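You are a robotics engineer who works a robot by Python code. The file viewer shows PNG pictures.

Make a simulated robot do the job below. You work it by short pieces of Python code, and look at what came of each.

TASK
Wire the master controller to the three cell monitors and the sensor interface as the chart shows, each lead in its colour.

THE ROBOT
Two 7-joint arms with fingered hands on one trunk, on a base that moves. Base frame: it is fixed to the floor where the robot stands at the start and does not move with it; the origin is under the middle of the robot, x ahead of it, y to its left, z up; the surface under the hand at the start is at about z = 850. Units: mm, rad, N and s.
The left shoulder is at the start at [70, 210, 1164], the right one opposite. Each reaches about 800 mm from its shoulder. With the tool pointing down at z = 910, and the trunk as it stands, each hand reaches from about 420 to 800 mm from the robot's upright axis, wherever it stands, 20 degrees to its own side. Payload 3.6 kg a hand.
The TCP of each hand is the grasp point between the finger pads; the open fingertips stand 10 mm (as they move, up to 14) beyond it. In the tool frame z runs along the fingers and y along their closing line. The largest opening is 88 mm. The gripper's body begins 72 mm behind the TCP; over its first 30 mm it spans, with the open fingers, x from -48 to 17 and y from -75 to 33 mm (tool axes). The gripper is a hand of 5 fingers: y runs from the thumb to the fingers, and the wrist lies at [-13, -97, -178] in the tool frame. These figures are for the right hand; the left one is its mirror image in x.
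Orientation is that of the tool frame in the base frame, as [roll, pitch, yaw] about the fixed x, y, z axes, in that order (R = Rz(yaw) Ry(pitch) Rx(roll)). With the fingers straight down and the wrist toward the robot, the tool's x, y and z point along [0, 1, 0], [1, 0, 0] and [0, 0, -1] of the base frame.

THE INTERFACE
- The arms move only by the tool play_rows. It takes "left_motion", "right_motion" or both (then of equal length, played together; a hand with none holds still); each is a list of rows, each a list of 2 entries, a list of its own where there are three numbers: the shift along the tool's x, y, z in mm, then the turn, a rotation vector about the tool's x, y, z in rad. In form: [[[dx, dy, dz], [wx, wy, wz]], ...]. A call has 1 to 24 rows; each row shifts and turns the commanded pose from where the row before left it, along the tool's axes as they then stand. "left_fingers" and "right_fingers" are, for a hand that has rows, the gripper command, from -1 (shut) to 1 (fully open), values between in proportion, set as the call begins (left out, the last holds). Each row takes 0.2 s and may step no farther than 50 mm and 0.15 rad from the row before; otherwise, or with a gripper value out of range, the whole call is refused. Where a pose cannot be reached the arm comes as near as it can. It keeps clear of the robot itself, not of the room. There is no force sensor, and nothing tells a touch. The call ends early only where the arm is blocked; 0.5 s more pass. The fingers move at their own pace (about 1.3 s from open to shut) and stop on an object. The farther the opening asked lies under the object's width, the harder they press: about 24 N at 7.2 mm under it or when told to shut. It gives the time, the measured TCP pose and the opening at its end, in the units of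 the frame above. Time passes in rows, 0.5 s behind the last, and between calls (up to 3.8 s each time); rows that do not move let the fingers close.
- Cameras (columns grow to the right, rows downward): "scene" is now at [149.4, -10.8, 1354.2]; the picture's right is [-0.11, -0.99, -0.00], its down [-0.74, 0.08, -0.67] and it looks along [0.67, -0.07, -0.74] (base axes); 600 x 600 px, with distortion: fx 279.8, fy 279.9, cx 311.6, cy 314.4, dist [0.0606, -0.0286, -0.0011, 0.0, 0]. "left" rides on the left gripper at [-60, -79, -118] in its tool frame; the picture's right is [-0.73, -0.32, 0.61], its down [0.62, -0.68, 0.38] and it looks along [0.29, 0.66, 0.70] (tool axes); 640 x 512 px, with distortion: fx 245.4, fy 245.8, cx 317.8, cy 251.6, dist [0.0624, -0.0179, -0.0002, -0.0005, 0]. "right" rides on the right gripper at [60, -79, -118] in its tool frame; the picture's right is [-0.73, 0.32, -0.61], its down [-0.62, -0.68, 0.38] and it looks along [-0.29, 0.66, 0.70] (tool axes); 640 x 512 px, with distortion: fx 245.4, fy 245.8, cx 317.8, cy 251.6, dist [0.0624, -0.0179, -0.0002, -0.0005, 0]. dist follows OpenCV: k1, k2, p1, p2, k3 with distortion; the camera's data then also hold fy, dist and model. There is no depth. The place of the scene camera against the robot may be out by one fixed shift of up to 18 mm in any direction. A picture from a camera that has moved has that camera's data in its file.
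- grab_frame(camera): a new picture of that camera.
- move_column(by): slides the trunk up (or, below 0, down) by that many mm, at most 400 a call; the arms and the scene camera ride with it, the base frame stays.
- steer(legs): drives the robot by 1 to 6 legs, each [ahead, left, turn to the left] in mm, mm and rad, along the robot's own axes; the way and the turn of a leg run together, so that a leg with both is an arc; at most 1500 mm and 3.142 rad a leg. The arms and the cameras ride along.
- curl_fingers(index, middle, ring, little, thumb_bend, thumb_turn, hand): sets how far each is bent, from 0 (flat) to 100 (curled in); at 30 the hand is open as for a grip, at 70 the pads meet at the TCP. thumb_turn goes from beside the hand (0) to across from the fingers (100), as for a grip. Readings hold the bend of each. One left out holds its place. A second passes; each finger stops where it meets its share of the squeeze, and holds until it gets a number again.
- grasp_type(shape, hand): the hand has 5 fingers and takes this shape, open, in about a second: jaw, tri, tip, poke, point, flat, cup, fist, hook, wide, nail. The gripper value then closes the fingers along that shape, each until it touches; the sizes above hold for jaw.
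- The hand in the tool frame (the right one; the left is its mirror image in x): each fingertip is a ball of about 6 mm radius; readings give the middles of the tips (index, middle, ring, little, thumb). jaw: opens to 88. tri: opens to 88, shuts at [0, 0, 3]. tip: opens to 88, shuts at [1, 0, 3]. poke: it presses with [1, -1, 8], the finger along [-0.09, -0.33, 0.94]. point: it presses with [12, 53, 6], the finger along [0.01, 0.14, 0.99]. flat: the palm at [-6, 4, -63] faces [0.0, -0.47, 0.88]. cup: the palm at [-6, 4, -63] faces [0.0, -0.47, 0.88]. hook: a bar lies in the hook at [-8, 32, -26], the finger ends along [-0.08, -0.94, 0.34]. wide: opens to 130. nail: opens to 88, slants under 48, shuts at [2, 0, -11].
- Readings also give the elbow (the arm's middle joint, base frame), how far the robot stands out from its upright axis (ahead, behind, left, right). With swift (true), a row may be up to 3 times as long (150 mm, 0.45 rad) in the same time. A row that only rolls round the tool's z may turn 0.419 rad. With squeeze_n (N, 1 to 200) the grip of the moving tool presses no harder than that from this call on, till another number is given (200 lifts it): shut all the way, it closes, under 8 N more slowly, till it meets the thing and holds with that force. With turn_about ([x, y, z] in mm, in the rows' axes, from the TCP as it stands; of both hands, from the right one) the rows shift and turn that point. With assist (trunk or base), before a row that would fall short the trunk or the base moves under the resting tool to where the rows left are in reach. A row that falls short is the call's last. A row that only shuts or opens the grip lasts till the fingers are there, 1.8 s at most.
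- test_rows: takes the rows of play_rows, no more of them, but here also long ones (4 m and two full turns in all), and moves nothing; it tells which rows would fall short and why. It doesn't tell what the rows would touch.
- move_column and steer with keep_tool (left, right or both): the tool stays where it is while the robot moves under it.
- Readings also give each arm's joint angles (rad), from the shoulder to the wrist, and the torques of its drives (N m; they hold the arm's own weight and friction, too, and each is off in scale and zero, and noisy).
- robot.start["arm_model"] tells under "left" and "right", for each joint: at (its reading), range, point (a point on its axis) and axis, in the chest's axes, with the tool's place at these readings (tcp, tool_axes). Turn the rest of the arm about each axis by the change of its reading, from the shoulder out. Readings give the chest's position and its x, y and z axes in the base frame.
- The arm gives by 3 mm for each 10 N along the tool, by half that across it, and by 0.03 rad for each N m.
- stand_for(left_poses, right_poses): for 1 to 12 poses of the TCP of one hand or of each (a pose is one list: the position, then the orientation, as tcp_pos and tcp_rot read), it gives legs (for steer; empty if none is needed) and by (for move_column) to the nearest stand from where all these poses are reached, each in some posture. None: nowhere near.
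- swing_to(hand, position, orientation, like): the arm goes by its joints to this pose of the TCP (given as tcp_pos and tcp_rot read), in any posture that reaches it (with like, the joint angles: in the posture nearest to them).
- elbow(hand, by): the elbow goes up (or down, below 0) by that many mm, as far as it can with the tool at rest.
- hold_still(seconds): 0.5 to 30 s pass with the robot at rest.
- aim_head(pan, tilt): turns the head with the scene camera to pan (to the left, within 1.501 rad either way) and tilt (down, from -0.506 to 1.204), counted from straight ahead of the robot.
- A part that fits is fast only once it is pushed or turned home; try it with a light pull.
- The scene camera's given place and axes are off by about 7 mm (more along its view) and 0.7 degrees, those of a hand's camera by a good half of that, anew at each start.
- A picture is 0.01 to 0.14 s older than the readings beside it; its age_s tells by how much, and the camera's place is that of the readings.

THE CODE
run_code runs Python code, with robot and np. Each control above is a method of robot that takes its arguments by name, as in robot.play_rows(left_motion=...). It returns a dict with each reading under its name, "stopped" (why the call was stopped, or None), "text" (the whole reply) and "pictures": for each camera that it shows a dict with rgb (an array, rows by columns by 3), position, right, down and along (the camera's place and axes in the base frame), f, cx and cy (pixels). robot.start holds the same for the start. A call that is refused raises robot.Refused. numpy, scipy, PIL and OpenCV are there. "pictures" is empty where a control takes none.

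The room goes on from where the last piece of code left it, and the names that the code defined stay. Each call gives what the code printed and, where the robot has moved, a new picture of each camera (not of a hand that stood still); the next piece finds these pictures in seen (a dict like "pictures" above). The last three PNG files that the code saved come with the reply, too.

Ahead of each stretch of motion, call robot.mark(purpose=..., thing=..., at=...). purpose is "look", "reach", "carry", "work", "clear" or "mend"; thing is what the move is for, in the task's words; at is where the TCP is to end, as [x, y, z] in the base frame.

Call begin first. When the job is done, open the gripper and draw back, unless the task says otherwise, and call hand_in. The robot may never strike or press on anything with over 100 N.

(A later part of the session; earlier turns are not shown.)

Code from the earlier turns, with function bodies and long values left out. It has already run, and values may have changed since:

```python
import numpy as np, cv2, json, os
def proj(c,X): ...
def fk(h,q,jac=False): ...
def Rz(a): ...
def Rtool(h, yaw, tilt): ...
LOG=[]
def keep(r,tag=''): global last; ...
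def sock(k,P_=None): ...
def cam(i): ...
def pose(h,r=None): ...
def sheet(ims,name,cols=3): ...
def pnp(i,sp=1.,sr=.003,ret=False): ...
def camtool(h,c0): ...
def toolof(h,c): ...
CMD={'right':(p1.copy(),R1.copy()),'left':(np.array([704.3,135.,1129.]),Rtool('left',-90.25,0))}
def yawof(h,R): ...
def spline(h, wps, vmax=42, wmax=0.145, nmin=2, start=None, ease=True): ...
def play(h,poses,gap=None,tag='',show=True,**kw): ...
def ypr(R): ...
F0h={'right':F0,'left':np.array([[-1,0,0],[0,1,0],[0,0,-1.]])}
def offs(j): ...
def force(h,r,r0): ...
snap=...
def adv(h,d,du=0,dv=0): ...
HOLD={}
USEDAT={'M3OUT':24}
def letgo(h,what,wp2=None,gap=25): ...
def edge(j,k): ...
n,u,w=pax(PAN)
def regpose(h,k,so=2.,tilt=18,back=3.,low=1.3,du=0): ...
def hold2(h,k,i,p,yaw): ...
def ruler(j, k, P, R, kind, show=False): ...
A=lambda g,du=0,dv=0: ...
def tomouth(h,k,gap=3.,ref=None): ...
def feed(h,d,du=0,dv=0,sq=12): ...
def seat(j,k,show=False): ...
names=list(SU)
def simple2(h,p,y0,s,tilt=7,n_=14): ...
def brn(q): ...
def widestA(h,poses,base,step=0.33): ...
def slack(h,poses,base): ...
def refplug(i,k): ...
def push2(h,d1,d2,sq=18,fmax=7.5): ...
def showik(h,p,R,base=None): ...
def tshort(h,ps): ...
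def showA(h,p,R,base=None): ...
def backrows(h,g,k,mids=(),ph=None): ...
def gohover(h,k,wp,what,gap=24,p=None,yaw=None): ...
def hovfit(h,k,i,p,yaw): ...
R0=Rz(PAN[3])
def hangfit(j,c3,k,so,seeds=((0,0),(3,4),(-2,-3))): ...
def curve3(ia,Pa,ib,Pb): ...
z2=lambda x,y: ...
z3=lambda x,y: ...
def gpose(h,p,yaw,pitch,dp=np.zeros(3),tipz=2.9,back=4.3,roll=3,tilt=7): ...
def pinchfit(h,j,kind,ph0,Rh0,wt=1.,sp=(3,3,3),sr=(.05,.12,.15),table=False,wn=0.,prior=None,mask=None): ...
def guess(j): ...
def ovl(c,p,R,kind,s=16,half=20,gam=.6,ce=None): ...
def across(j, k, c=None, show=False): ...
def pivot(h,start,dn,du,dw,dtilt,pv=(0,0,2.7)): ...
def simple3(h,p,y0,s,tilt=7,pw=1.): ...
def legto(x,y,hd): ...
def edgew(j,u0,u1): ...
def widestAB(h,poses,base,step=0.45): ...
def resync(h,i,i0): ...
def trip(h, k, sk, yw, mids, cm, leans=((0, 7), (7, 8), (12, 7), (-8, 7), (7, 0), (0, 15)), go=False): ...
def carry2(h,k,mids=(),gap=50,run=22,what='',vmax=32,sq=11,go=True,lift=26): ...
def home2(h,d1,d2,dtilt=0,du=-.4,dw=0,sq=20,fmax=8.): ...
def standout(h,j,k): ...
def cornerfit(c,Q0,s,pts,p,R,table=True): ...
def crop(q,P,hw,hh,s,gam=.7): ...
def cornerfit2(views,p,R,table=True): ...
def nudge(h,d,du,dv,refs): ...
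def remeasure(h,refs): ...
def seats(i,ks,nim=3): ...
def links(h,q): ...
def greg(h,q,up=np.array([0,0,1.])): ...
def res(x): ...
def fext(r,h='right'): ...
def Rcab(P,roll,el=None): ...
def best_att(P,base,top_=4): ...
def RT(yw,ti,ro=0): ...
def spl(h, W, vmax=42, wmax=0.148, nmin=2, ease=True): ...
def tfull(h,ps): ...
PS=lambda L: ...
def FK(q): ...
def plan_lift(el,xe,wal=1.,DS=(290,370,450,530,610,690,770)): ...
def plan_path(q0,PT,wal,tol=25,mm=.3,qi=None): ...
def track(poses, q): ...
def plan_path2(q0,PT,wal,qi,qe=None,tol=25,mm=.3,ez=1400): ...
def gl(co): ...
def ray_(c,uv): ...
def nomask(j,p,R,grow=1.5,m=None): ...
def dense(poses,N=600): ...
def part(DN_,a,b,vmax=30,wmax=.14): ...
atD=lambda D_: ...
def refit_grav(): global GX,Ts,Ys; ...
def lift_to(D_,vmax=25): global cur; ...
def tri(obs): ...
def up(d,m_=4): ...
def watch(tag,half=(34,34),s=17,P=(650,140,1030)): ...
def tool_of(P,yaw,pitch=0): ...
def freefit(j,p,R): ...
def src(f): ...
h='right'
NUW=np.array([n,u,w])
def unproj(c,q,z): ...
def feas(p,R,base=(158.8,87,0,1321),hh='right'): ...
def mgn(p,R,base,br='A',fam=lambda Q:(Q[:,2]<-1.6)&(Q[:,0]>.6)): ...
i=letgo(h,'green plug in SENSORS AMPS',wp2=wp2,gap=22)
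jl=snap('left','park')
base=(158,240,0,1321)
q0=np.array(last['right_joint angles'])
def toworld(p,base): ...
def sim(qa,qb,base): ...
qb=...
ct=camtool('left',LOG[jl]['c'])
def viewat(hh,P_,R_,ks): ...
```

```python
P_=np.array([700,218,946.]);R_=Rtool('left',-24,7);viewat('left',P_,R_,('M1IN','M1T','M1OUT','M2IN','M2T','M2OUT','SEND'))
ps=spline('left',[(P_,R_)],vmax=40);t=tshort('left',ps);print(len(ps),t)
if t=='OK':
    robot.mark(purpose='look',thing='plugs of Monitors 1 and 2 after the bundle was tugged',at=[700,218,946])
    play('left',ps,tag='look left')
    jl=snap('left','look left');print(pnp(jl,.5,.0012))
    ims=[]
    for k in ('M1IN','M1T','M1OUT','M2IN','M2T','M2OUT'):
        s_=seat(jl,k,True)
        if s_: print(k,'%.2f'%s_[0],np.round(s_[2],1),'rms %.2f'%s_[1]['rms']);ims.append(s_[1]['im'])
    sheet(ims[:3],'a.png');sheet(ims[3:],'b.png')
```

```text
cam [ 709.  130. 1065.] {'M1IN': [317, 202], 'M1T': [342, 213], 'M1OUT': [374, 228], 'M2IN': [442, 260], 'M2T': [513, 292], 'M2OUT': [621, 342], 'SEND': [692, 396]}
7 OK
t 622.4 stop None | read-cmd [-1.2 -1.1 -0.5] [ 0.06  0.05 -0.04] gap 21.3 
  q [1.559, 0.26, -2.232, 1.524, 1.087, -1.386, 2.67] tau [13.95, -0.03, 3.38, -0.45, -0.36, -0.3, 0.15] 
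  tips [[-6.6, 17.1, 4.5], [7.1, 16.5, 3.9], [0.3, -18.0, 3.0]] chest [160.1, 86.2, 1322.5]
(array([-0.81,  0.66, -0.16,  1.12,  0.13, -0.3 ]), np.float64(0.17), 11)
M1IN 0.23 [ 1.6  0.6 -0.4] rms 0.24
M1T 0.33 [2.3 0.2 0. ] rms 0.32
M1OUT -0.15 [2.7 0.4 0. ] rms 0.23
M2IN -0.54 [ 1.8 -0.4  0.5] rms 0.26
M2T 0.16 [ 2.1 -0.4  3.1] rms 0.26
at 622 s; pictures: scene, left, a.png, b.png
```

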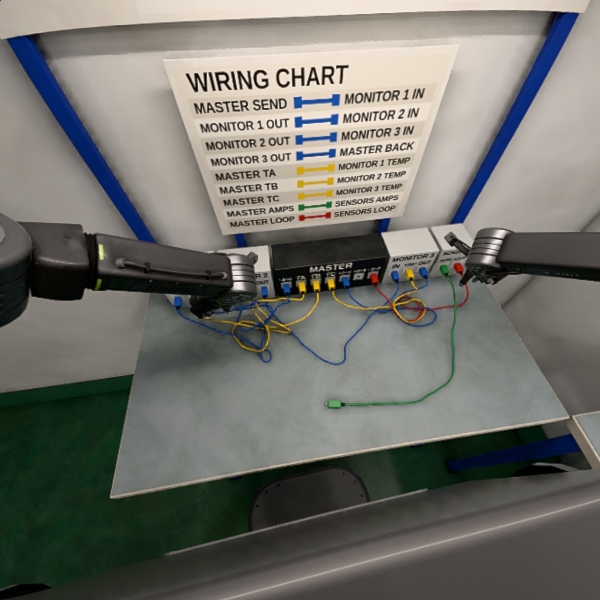

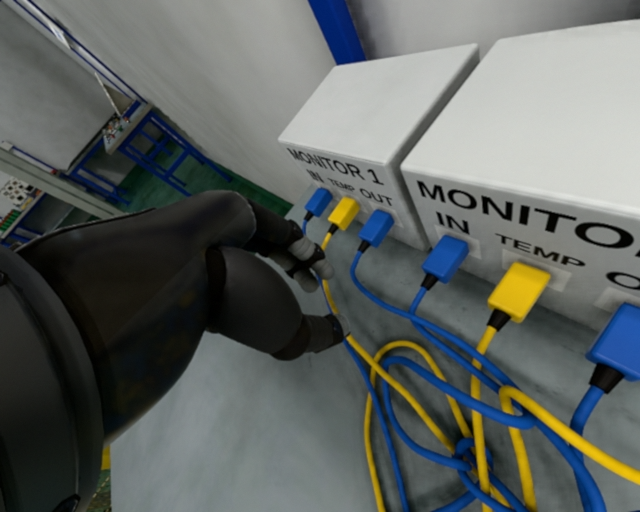

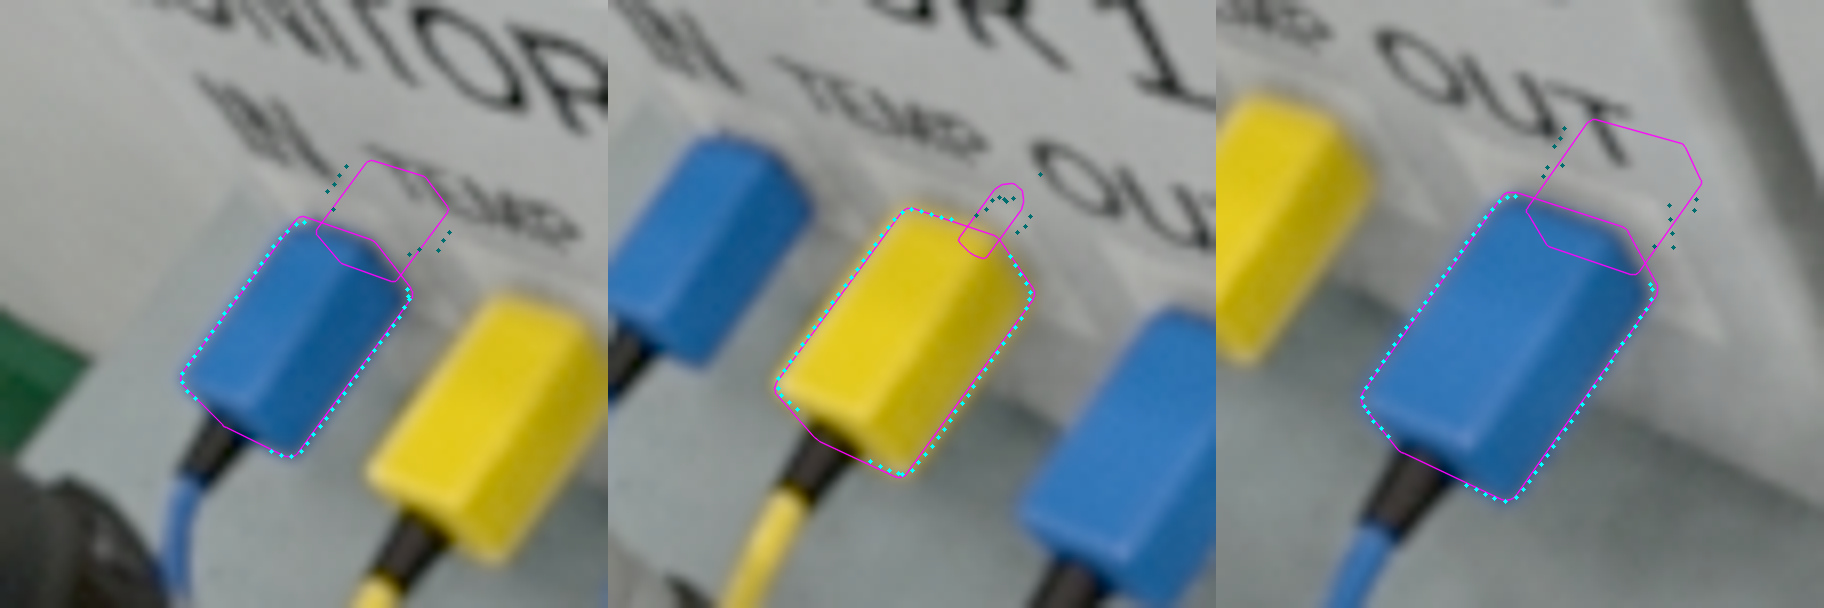

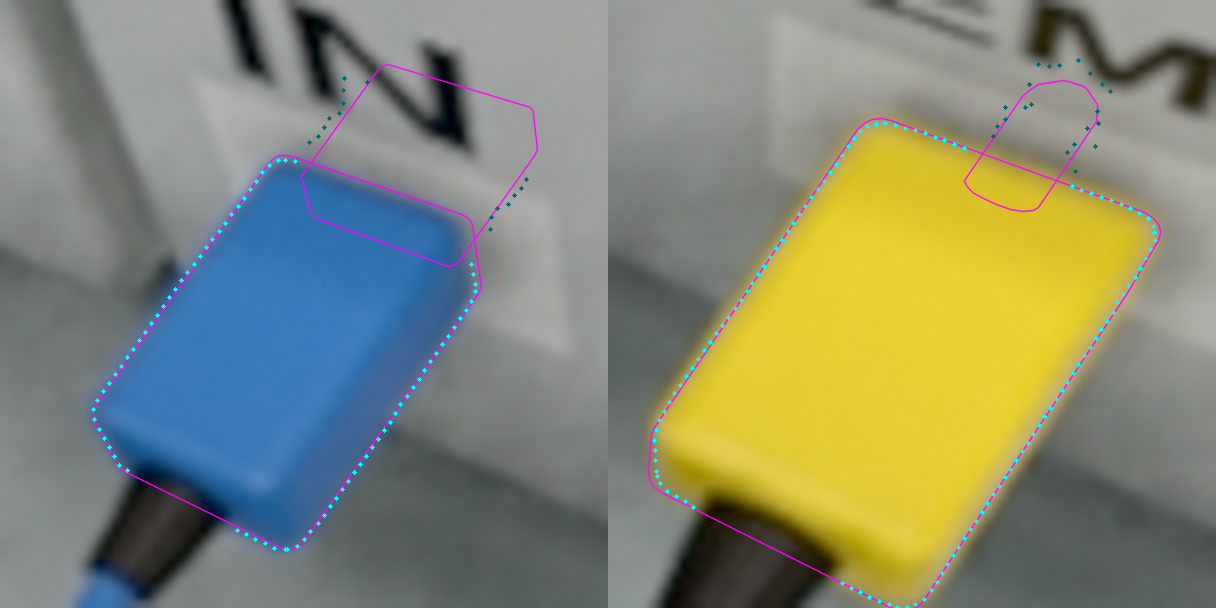

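```python
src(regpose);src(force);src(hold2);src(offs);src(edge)
for j in (123,124,125,126,127,161,162,170,171,172,173,174,175,176,177):
    L=LOG[j];hh=L['cam']
    if hh=='scene': continue
    k=[s_ for s_ in L['tag'].split() if s_ in names]
    pt,Rt=toolof(hh,cam(j))
    print(j,hh,L['tag'],np.round((pt-sock(k[0]))@NUW.T,1) if k else pt,np.round(ypr(R0.T@Rt@F0h[hh]),1),np.round(np.array(L['r'][hh+'_tcp_pos'])-L['cmd'][hh][0],1),L['r']['chest position'])
```

```text
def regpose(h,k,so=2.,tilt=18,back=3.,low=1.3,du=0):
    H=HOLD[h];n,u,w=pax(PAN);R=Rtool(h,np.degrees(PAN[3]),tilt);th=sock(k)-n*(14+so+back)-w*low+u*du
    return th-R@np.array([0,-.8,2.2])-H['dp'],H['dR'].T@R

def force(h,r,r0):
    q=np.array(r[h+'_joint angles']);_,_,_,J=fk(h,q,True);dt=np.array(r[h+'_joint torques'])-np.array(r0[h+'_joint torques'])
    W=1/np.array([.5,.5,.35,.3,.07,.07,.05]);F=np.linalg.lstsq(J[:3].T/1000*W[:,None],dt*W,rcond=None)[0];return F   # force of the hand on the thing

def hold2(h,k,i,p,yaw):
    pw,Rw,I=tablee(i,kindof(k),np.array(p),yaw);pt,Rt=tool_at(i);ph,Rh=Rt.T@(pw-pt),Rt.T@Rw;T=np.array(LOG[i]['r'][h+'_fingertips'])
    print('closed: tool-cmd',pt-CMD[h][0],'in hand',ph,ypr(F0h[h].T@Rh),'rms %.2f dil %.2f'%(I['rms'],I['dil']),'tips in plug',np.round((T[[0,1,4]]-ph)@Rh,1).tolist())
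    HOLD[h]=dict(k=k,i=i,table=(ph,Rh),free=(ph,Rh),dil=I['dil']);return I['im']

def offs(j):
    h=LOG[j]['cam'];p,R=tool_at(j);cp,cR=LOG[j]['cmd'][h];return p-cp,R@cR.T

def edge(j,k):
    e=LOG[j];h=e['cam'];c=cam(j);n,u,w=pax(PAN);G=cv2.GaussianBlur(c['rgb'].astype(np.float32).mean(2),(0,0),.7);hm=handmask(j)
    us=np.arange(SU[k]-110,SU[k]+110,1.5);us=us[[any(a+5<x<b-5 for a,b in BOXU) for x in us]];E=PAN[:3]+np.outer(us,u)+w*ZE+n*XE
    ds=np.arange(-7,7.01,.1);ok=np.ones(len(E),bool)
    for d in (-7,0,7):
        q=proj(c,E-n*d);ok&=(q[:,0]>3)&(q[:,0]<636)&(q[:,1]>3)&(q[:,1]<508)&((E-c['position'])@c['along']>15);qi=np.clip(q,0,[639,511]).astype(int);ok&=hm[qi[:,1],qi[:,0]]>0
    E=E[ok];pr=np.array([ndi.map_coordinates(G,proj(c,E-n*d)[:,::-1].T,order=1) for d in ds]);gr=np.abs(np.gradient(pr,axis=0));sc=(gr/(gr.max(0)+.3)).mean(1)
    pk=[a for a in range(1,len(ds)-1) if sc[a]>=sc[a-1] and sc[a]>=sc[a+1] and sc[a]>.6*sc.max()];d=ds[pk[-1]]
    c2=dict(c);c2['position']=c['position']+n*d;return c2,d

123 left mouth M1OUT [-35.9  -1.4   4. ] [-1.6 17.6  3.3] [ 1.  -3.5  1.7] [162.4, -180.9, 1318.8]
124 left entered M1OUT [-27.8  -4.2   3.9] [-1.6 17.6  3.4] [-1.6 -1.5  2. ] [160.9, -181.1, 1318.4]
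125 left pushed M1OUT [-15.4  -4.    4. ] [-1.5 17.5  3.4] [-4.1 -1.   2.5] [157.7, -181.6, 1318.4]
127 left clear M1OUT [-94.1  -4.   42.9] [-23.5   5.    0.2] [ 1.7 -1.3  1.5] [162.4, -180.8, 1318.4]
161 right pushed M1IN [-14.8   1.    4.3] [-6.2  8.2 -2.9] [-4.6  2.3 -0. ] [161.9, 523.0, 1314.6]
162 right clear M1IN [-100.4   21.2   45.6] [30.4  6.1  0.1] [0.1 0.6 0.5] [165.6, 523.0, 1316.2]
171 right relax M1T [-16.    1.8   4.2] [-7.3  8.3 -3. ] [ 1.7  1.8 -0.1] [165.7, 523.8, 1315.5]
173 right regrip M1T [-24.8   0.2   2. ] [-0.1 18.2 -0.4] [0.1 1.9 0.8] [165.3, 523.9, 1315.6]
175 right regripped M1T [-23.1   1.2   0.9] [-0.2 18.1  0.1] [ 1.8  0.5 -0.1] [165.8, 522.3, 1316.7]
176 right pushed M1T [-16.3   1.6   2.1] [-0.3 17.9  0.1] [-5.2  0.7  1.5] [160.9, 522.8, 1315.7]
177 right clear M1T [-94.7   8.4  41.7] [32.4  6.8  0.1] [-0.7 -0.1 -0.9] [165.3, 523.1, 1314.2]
at 622 s; pictures: none, as the robot has not moved
```

```python
hl='left'
def repose(k,dp,yaw=-1.5,tilt=8): return gpose(hl,sock(k)-n*14.3,yaw,0,np.array(dp,float),tipz=2.9,back=4.,roll=3,tilt=tilt)
dpl=[-.8,-1.3,0]
for ti in (8,11):
    g1_=repose('M1OUT',dpl,tilt=ti);g2_=repose('M1IN',dpl,tilt=ti)
    up=lambda g:(g[0]-n*12+w*24,g[1]);fw=lambda g:(g[0]+n*8,g[1])
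    ps=spline(hl,[up(g1_)],vmax=40)+[g1_,fw(g1_),g1_,up(g1_),((up(g1_)[0]+up(g2_)[0])/2-n*6+w*6,g1_[1]),up(g2_),g2_,fw(g2_)]
    print(ti,len(ps),g1_[0],tshort(hl,ps))
```

```text
8 12 [765.13 251.28 902.51] OK
11 12 [764.98 251.28 902.49] OK
at 622 s; pictures: scene
```

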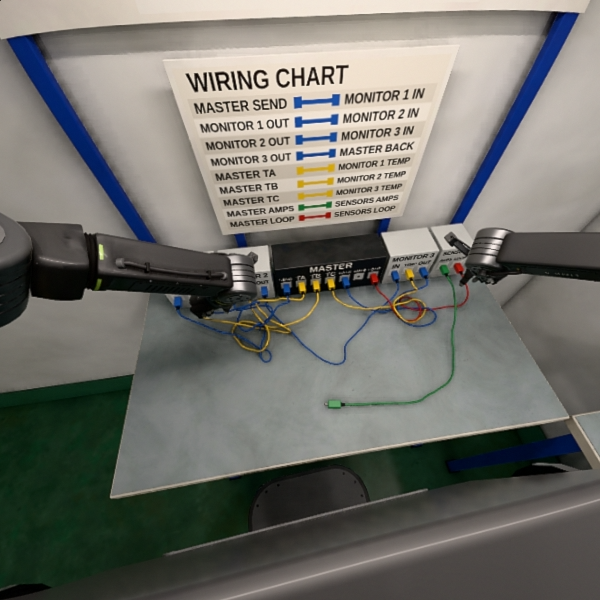

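```python
def repose(k,dp,yaw=-1.5,tilt=8): return gpose(hl,sock(k)-n*14.3,yaw,0,np.array(dp,float),tipz=3.9,back=4.,roll=3,tilt=tilt)
refs={k:refplug(jl,k) for k in ('M1IN','M1T','M1OUT','M2IN')}
g1_=repose('M1OUT',dpl)
up=lambda g:(g[0]-n*12+w*22,g[1])
robot.mark(purpose='mend',thing='blue plug in MONITOR 1 OUT: press it home again',at=[765,251,903])
ps=spline(hl,[(up(g1_)[0]-n*18+w*8,g1_[1]),up(g1_)],vmax=24)
play(hl,ps,gap=22,tag='over M1OUT')
j=snap(hl,'over M1OUT',lm=False,free=False);ims=[]
for k in ('M1OUT','M1T','M2IN'):
    try: c3,a=ruler(j,*refs[k]);ims.append(a)
    except Exception as ex: print(k,'hidden')
c2,d=edge(j,'M1OUT');print('edge',d,toolof(hl,c2)[0]-CMD[hl][0],ypr(CMD[hl][1].T@toolof(hl,c2)[1]))
sheet(ims,'a.png')
```

```text
ref M1IN [-14.17   0.58  -0.28] [ 1.75  0.64 -0.41] rms 0.24 n 57
ref M1T [-14.27   0.57  -0.25] [ 2.39  0.21 -0.15] rms 0.31 n 72
ref M1OUT [-13.84   0.88  -0.26] [ 2.69  0.42 -0.01] rms 0.23 n 75
ref M2IN [-13.51   0.48  -0.12] [ 1.82 -0.38  0.35] rms 0.26 n 96
t 623.9 stop None | read-cmd [0.3  0.37 0.9 ] [-0.04 -0.02 -0.03] gap 21.3 
  q [1.454, 0.077, -2.302, 0.972, 1.37, -1.396, 2.653] tau [15.21, 0.18, 1.94, -1.95, -0.35, -0.34, 0.15] 
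  tips [[-6.6, 17.1, 4.5], [7.1, 16.5, 3.9], [0.3, -18.0, 3.0]] chest [159.6, 86.2, 1324.0]
over M1OUT M1OUT seen off by [ 1.2 -1.1 -0. ] rms 0.19 n 40 tool-cmd [-0.81 -0.6   0.85]
over M1OUT M1T seen off by [ 2.6  -1.23  0.  ] rms 0.60 n 32 tool-cmd [-2.21 -0.68  0.85]
over M1OUT M2IN seen off by [ 0.9  -1.14 -0.  ] rms 0.35 n 59 tool-cmd [-0.52 -0.65  0.85]
edge -1.3000000000000203 [-0.87  0.5   0.85] [ 0.02 -0.04  0.07]
at 624 s; pictures: scene, left, a.png
```

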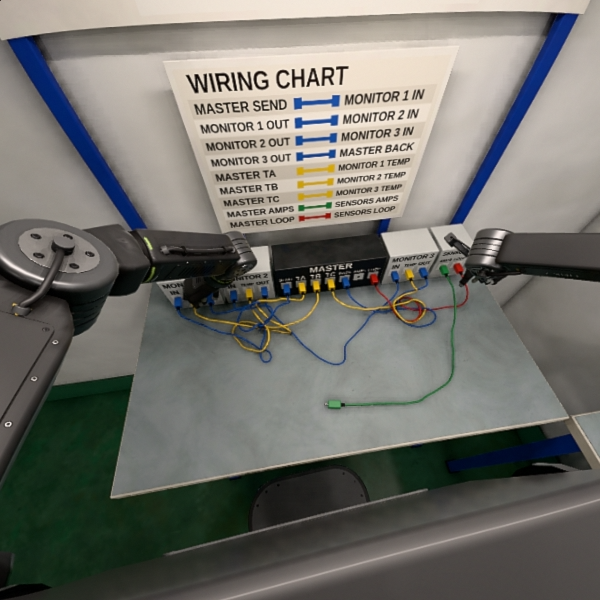

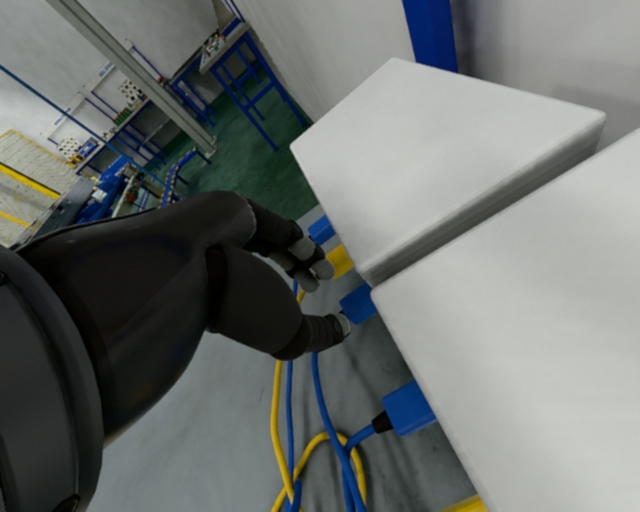

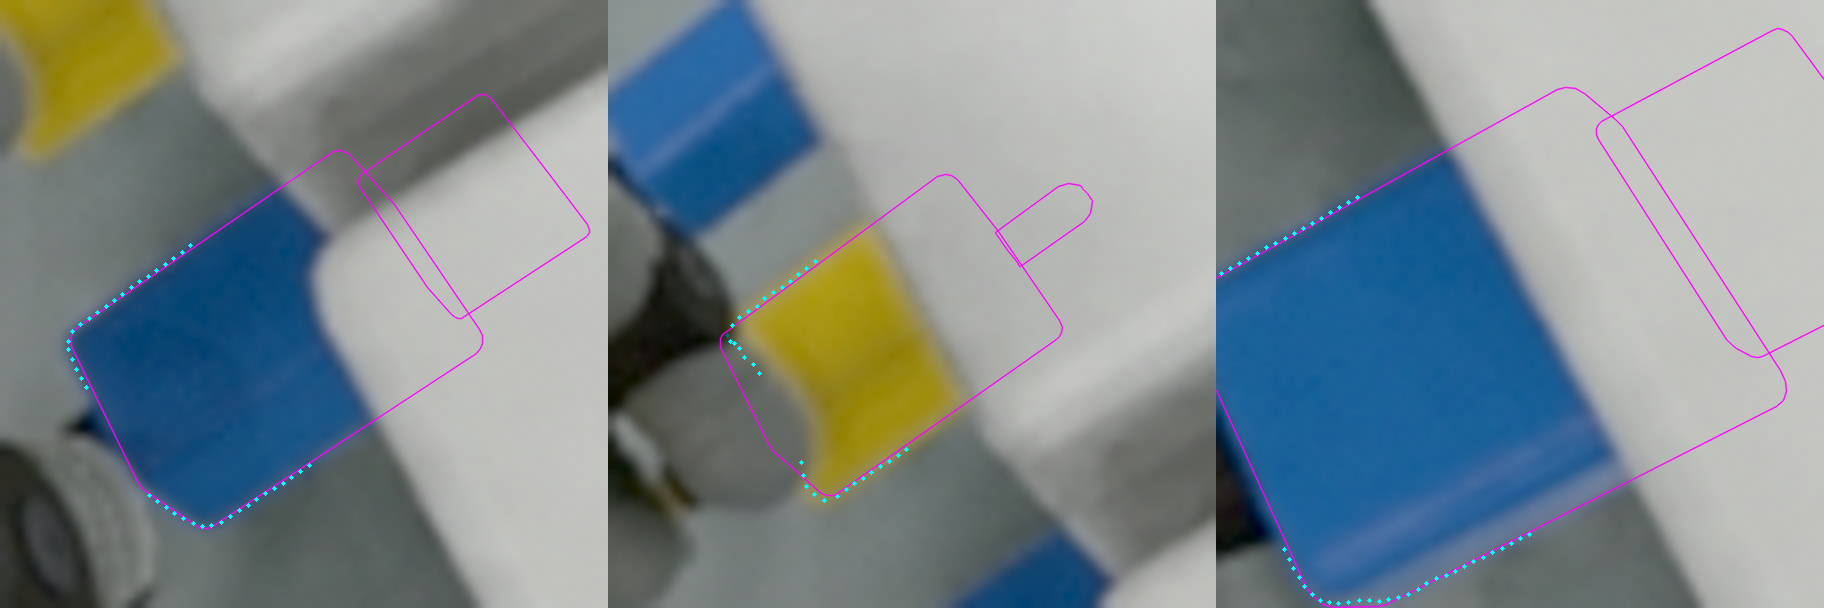

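```python
g1_=repose('M1OUT',(-.8,-.6,.85));g1_=(g1_[0]+u*.5,g1_[1]);ra=last
ps=spline(hl,[(g1_[0]-n*2+w*8,g1_[1]),g1_],vmax=9,nmin=3)
r0=play(hl,ps,gap=22,tag='round M1OUT',show=False);print('F down',force(hl,r0,ra),np.array(r0['left_tcp_pos'])-CMD[hl][0])
if np.linalg.norm(force(hl,r0,ra))<3.5:
    r=play(hl,[CMD[hl]],gap=0,squeeze_n=12,tag='regripped M1OUT');print('F',force(hl,r,r0))
    j=snap(hl,'regripped M1OUT',lm=False,free=False);c2,d=edge(j,'M1OUT');print((toolof(hl,c2)[0]-sock('M1OUT'))@NUW.T)
```

```text
F down [-0.25  0.51  0.  ] [-1.87 -2.03  0.65]
t 627.4 stop None | read-cmd [-1.47 -0.53 -1.05] [-0.05 -0.13 -0.2 ] gap 10.6 
  q [1.36, 0.016, -2.293, 0.78, 1.358, -1.361, 2.574] tau [15.98, -0.12, 1.81, -1.8, -0.22, -0.29, 0.03] 
  tips [[-7.8, 11.4, 3.8], [7.7, 11.8, 2.7], [0.0, -12.8, 2.5]] chest [159.6, 86.4, 1324.0]
F [-0.33 -1.34  0.6 ]
[-20.14   0.07   2.88]
at 627 s; pictures: scene, left
```

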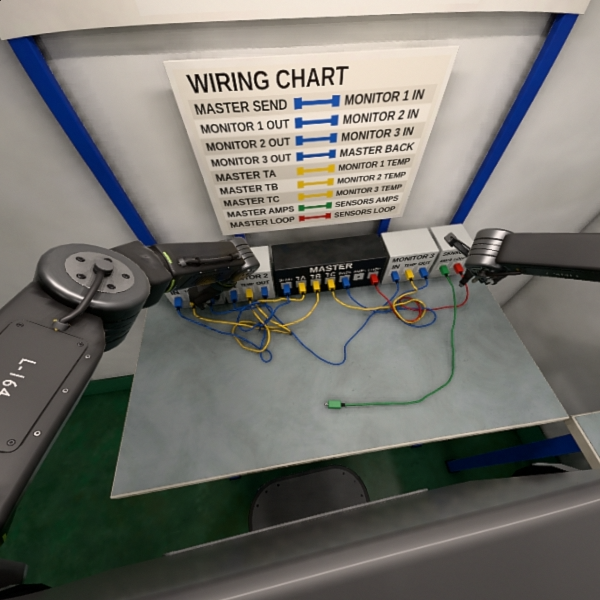

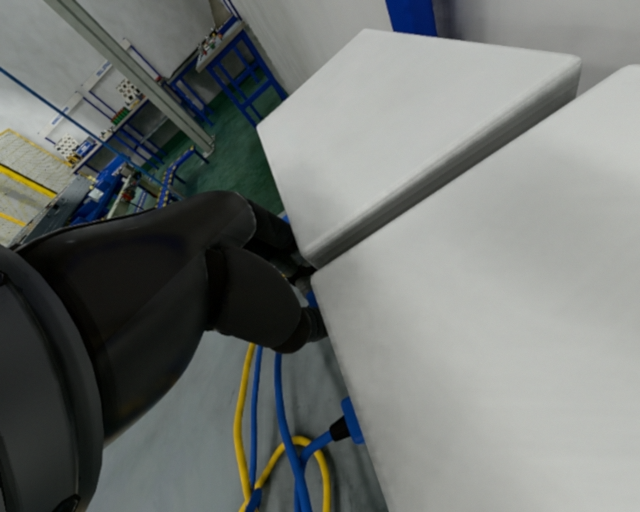

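```python
HOLD[hl]=dict(k='b',sock='M1OUT',r0=r0)
def repress(d=6.5,du=1.2,dw=.5):
    H=HOLD[hl];k=H['sock'];robot.mark(purpose='work',thing='press the plug in '+k+' home and try it',at=[round(float(v)) for v in sock(k)-n*16])
    r=play(hl,[CMD[hl]]+spline(hl,[adv(hl,d,du,dw)],vmax=3,nmin=2),gap=0,squeeze_n=20,tag='push '+k);F=force(hl,r,H['r0']);H['Fh']=F
    j=snap(hl,'pushed '+k,lm=False,free=False);c2,d_=edge(j,k);print('F',F,'tcp',(toolof(hl,c2)[0]-sock(k))@NUW.T);return F
F=repress()
```

```text
t 628.8 stop None | read-cmd [-5.31  0.74 -2.05] [ 0.08  0.21 -0.01] gap 9.3 
  q [1.339, -0.009, -2.286, 0.709, 1.363, -1.363, 2.531] tau [19.71, -1.22, 2.26, -3.32, -1.5, 1.23, 0.31] 
  tips [[-5.5, 11.5, 4.3], [8.9, 10.2, 3.3], [1.8, -12.4, 2.3]] chest [157.1, 86.5, 1322.9]
F [ 9.63 -3.36  0.18] tcp [-17.78   0.08   2.48]
at 629 s; pictures: scene
```

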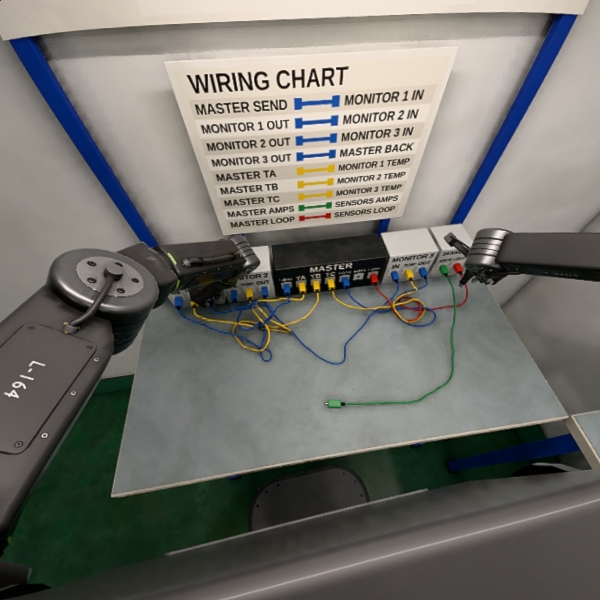

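```python
H=HOLD[hl]
r=play(hl,[adv(hl,2.2,-.5,.4)],gap=0,squeeze_n=20,tag='push M1OUT',show=False);F=force(hl,r,H['r0']);print(F,(np.array(r['left_tcp_pos'])-sock('M1OUT'))@NUW.T)
r=play(hl,spline(hl,[adv(hl,-(F[0]+4)/2.15,-.7,-.5)],vmax=4.5,nmin=3),tag='pull M1OUT');F=force(hl,r,H['r0']);print('pull',F,(np.array(r['left_tcp_pos'])-sock('M1OUT'))@NUW.T)
```

```text
[16.09 -5.25  1.53] [-15.72   0.47   3.95]
t 630.6 stop None | read-cmd [ 0.78 -0.45 -0.75] [-0.1   0.04 -0.1 ] gap 7.8 
  q [1.358, 0.017, -2.285, 0.777, 1.351, -1.365, 2.569] tau [17.65, -0.75, 2.36, -1.48, -0.51, 0.04, 0.12] 
  tips [[-8.5, 10.0, 3.6], [4.8, 10.7, 2.7], [0.9, -11.7, 2.1]] chest [160.6, 85.8, 1323.6]
pull [ 1.35 -2.94  2.18] [-17.91   0.56   2.65]
at 631 s; pictures: scene
```

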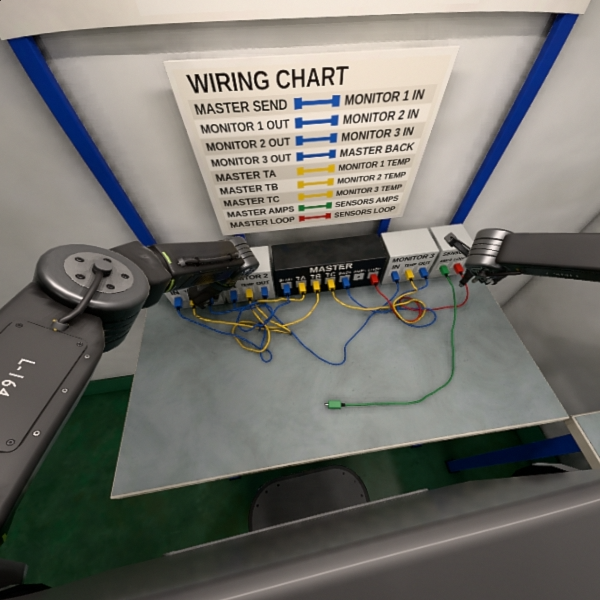

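```python
g2_=repose('M1IN',(-1.5,-1.3,.3));g2_=(g2_[0]+u*.4,g2_[1]);cp,cR=CMD[hl]
robot.mark(purpose='mend',thing='blue plug in MONITOR 1 IN: press it home again',at=[768,330,903])
mid=((cp+g2_[0])/2-n*20+w*32,cR)
ps=[CMD[hl]]+spline(hl,[(cp-n*10+w*24,cR),mid,up(g2_)],vmax=26);t=tshort(hl,ps+[g2_,(g2_[0]+n*10,g2_[1])]);print(t)
if t=='OK':
    play(hl,ps,gap=22,tag='over M1IN')
    j=snap(hl,'over M1IN',lm=False,free=False);ims=[]
    for k in ('M1IN','M1T','M1OUT'):
        try: c3,a=ruler(j,*refs[k]);ims.append(a)
        except Exception as ex: print(k,'hidden')
    c2,d=edge(j,'M1IN');print('edge',d,toolof(hl,c2)[0]-CMD[hl][0],ypr(CMD[hl][1].T@toolof(hl,c2)[1]))
    sheet(ims,'a.png')
```

```text
OK
t 633.4 stop None | read-cmd [1.5  1.04 2.7 ] [-0.1   0.04 -0.1 ] gap 20.7 
  q [1.491, 0.26, -2.327, 1.075, 1.302, -1.316, 2.613] tau [15.3, 1.1, 2.15, -1.58, -0.38, -0.32, 0.09] 
  tips [[-7.3, 17.3, 4.0], [7.7, 16.8, 2.4], [0.0, -18.3, 2.3]] chest [158.5, 85.1, 1324.4]
over M1IN M1IN seen off by [ 1.13 -0.38 -0.  ] rms 0.28 n 37 tool-cmd [0.22 0.88 2.04]
over M1IN M1T seen off by [ 2.09 -1.52 -0.  ] rms 0.44 n 46 tool-cmd [-0.79 -0.21  2.04]
over M1IN M1OUT seen off by [ 1.68 -1.78 -0.  ] rms 0.52 n 65 tool-cmd [-0.39 -0.48  2.04]
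edge -1.6000000000000192 [-0.24  1.29  2.04] [ 0.1  -0.02  0.16]
at 633 s; pictures: scene, left, a.png
```

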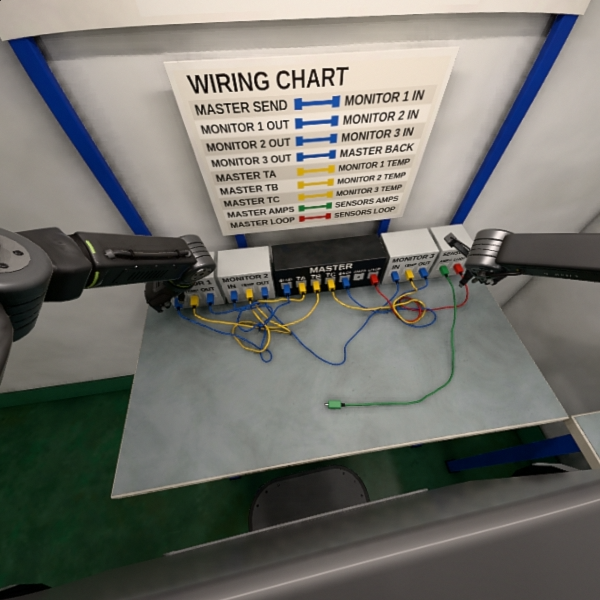

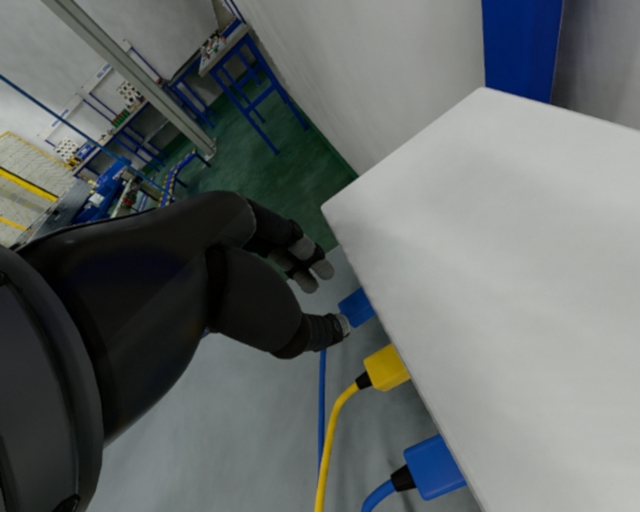

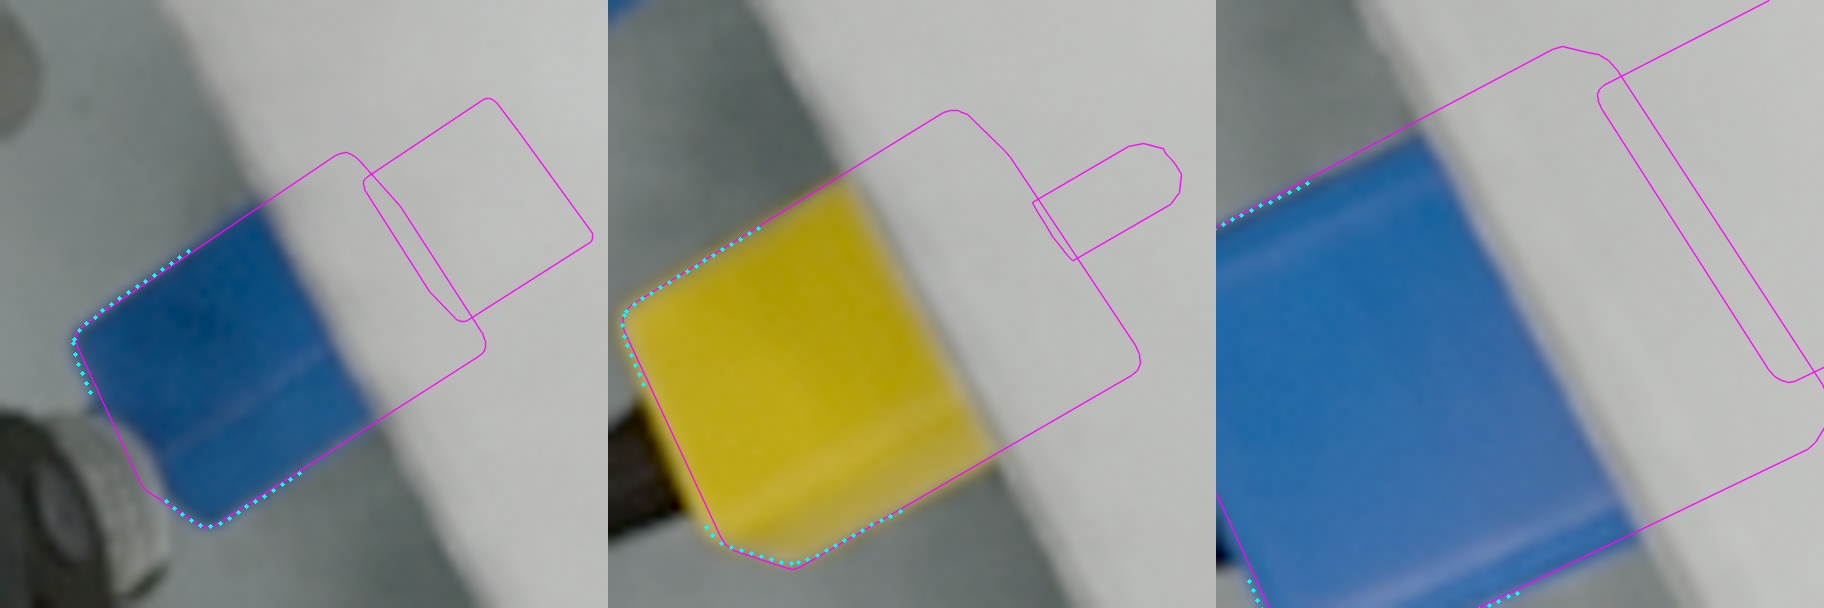

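```python
g2_=repose('M1IN',(-1.0,-.2,.8));g2_=(g2_[0]+u*.4,g2_[1]);ra=last
ps=spline(hl,[(g2_[0]-n*2+w*8,g2_[1]),g2_],vmax=9,nmin=3)
r0=play(hl,ps,gap=22,tag='round M1IN',show=False);print('F down',force(hl,r0,ra),np.array(r0['left_tcp_pos'])-CMD[hl][0],r0['chest position'])
if np.linalg.norm(force(hl,r0,ra))<3.5:
    r=play(hl,[CMD[hl]],gap=0,squeeze_n=12,tag='regripped M1IN');print('F',force(hl,r,r0))
    j=snap(hl,'regripped M1IN',lm=False,free=False);c2,d=edge(j,'M1IN');tc=(toolof(hl,c2)[0]-sock('M1IN'))@NUW.T;print(tc)
    T=np.array(r['left_fingertips'])[[0,1,4]]
    if np.abs(T[:,1]).min()>8.5 and abs(tc[0]+18.7)<2.2 and 1.5<tc[2]<5.5:
        HOLD[hl]=dict(k='b',sock='M1IN',r0=r0);F=repress(8.0,.7,.8)
```

```text
F down [ 0.19 -0.12  0.05] [-0.49  0.14  0.9 ] [158.4, 85.0, 1324.4]
t 635.7 stop None | read-cmd [ 1.31 -0.96 -0.1 ] [-0.1   0.04 -0.1 ] gap 11.3 
  q [1.396, 0.197, -2.309, 0.894, 1.302, -1.281, 2.545] tau [16.76, 0.8, 1.96, -1.54, -0.47, -0.37, 0.15] 
  tips [[-7.4, 12.2, 2.8], [7.1, 10.7, 3.2], [0.7, -11.7, 1.3]] chest [158.7, 84.9, 1324.4]
F [-0.26 -0.35  1.87]
[-18.34   0.47   2.92]
t 637.1 stop None | read-cmd [-3.96  0.27  0.9 ] [ 0.02  0.09 -0.08] gap 9.1 
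  q [1.379, 0.178, -2.299, 0.834, 1.312, -1.283, 2.506] tau [21.41, -1.43, 3.32, -4.16, -1.79, 1.25, 0.33] 
  tips [[-7.0, 10.3, 3.5], [7.8, 12.6, 3.0], [2.3, -10.6, 3.0]] chest [156.7, 87.8, 1324.8]
F [10.39 -2.52  2.48] tcp [-14.68   0.27   4.06]
at 637 s; pictures: scene, left
```

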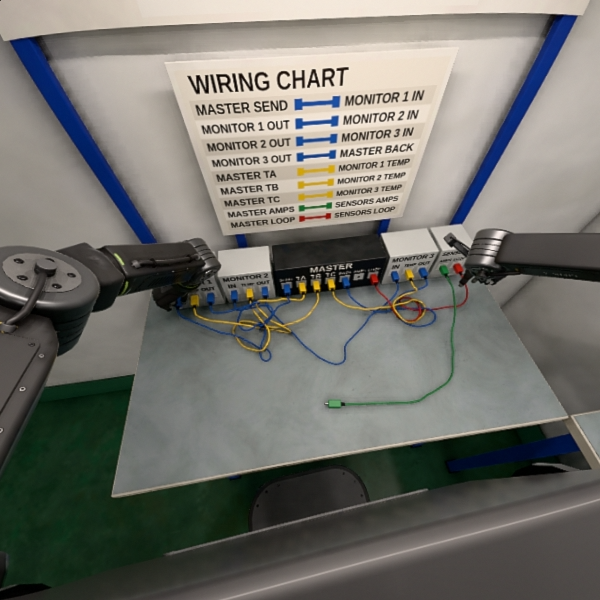

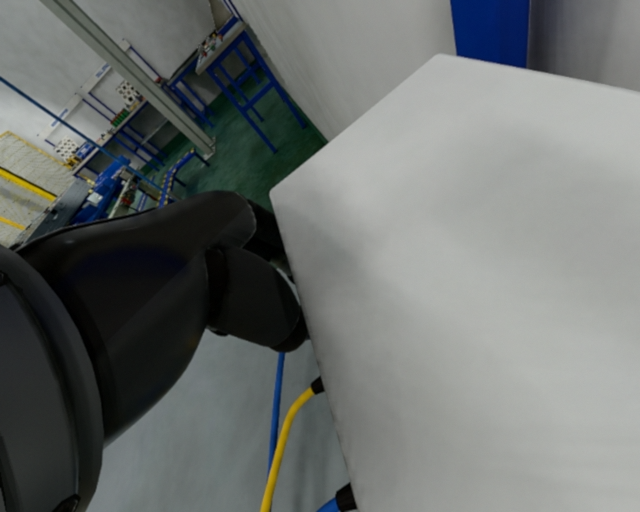

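```python
H=HOLD[hl]
r=play(hl,[adv(hl,1.4,-.3,0)],gap=0,squeeze_n=20,tag='push M1IN',show=False);F=force(hl,r,H['r0']);print(F,(np.array(r['left_tcp_pos'])-sock('M1IN'))@NUW.T,r['chest position'])
r=play(hl,spline(hl,[adv(hl,-(F[0]+4)/1.95,-.4,-.6)],vmax=4.5,nmin=3),tag='pull M1IN');F=force(hl,r,H['r0']);print('pull',F,(np.array(r['left_tcp_pos'])-sock('M1IN'))@NUW.T)
```

```text
[12.02 -2.87  0.48] [-12.84   0.38   3.95] [156.9, 87.1, 1324.8]
t 638.8 stop None | read-cmd [0.53 0.89 0.6 ] [ 0.07  0.03 -0.24] gap 8.6 
  q [1.395, 0.199, -2.302, 0.895, 1.293, -1.283, 2.545] tau [15.68, 0.84, 1.79, -1.13, 0.04, -0.63, 0.08] 
  tips [[-5.8, 11.3, 3.5], [7.3, 10.9, 2.9], [-0.2, -10.2, 2.3]] chest [160.2, 86.2, 1324.2]
pull [-3.07 -0.63  1.57] [-16.18  -0.48   3.85]
at 639 s; pictures: scene
```

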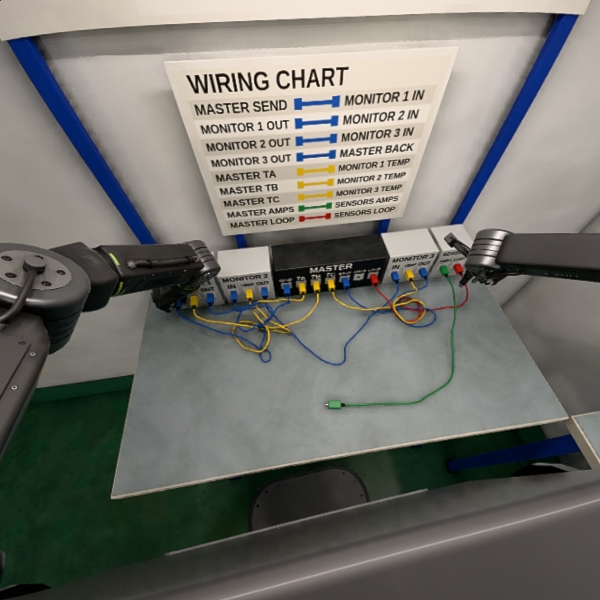

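```python
ua=dict(USEDAT)
jl=letgo(hl,'blue plug in MONITOR 1 IN',wp2=[(np.array([685,300,950.]),Rtool(hl,-26,7))],gap=22);USEDAT.update(ua)
print(pnp(jl,.5,.0012));seats(jl,('M1IN','M1T','M1OUT','M2IN'))
```

```text
(array([-1.22,  0.  , -0.03,  0.08,  0.17, -0.01]), np.float64(0.07), 6)
M1IN -0.54 [2.1 0.  0.1] rms 0.22
M1T 0.78 [ 2.1 -0.7 -0.3] rms 0.28
M1OUT -0.71 [ 0.8 -0.7  1.2] rms 0.26
at 642 s; pictures: scene, left, a.png
```

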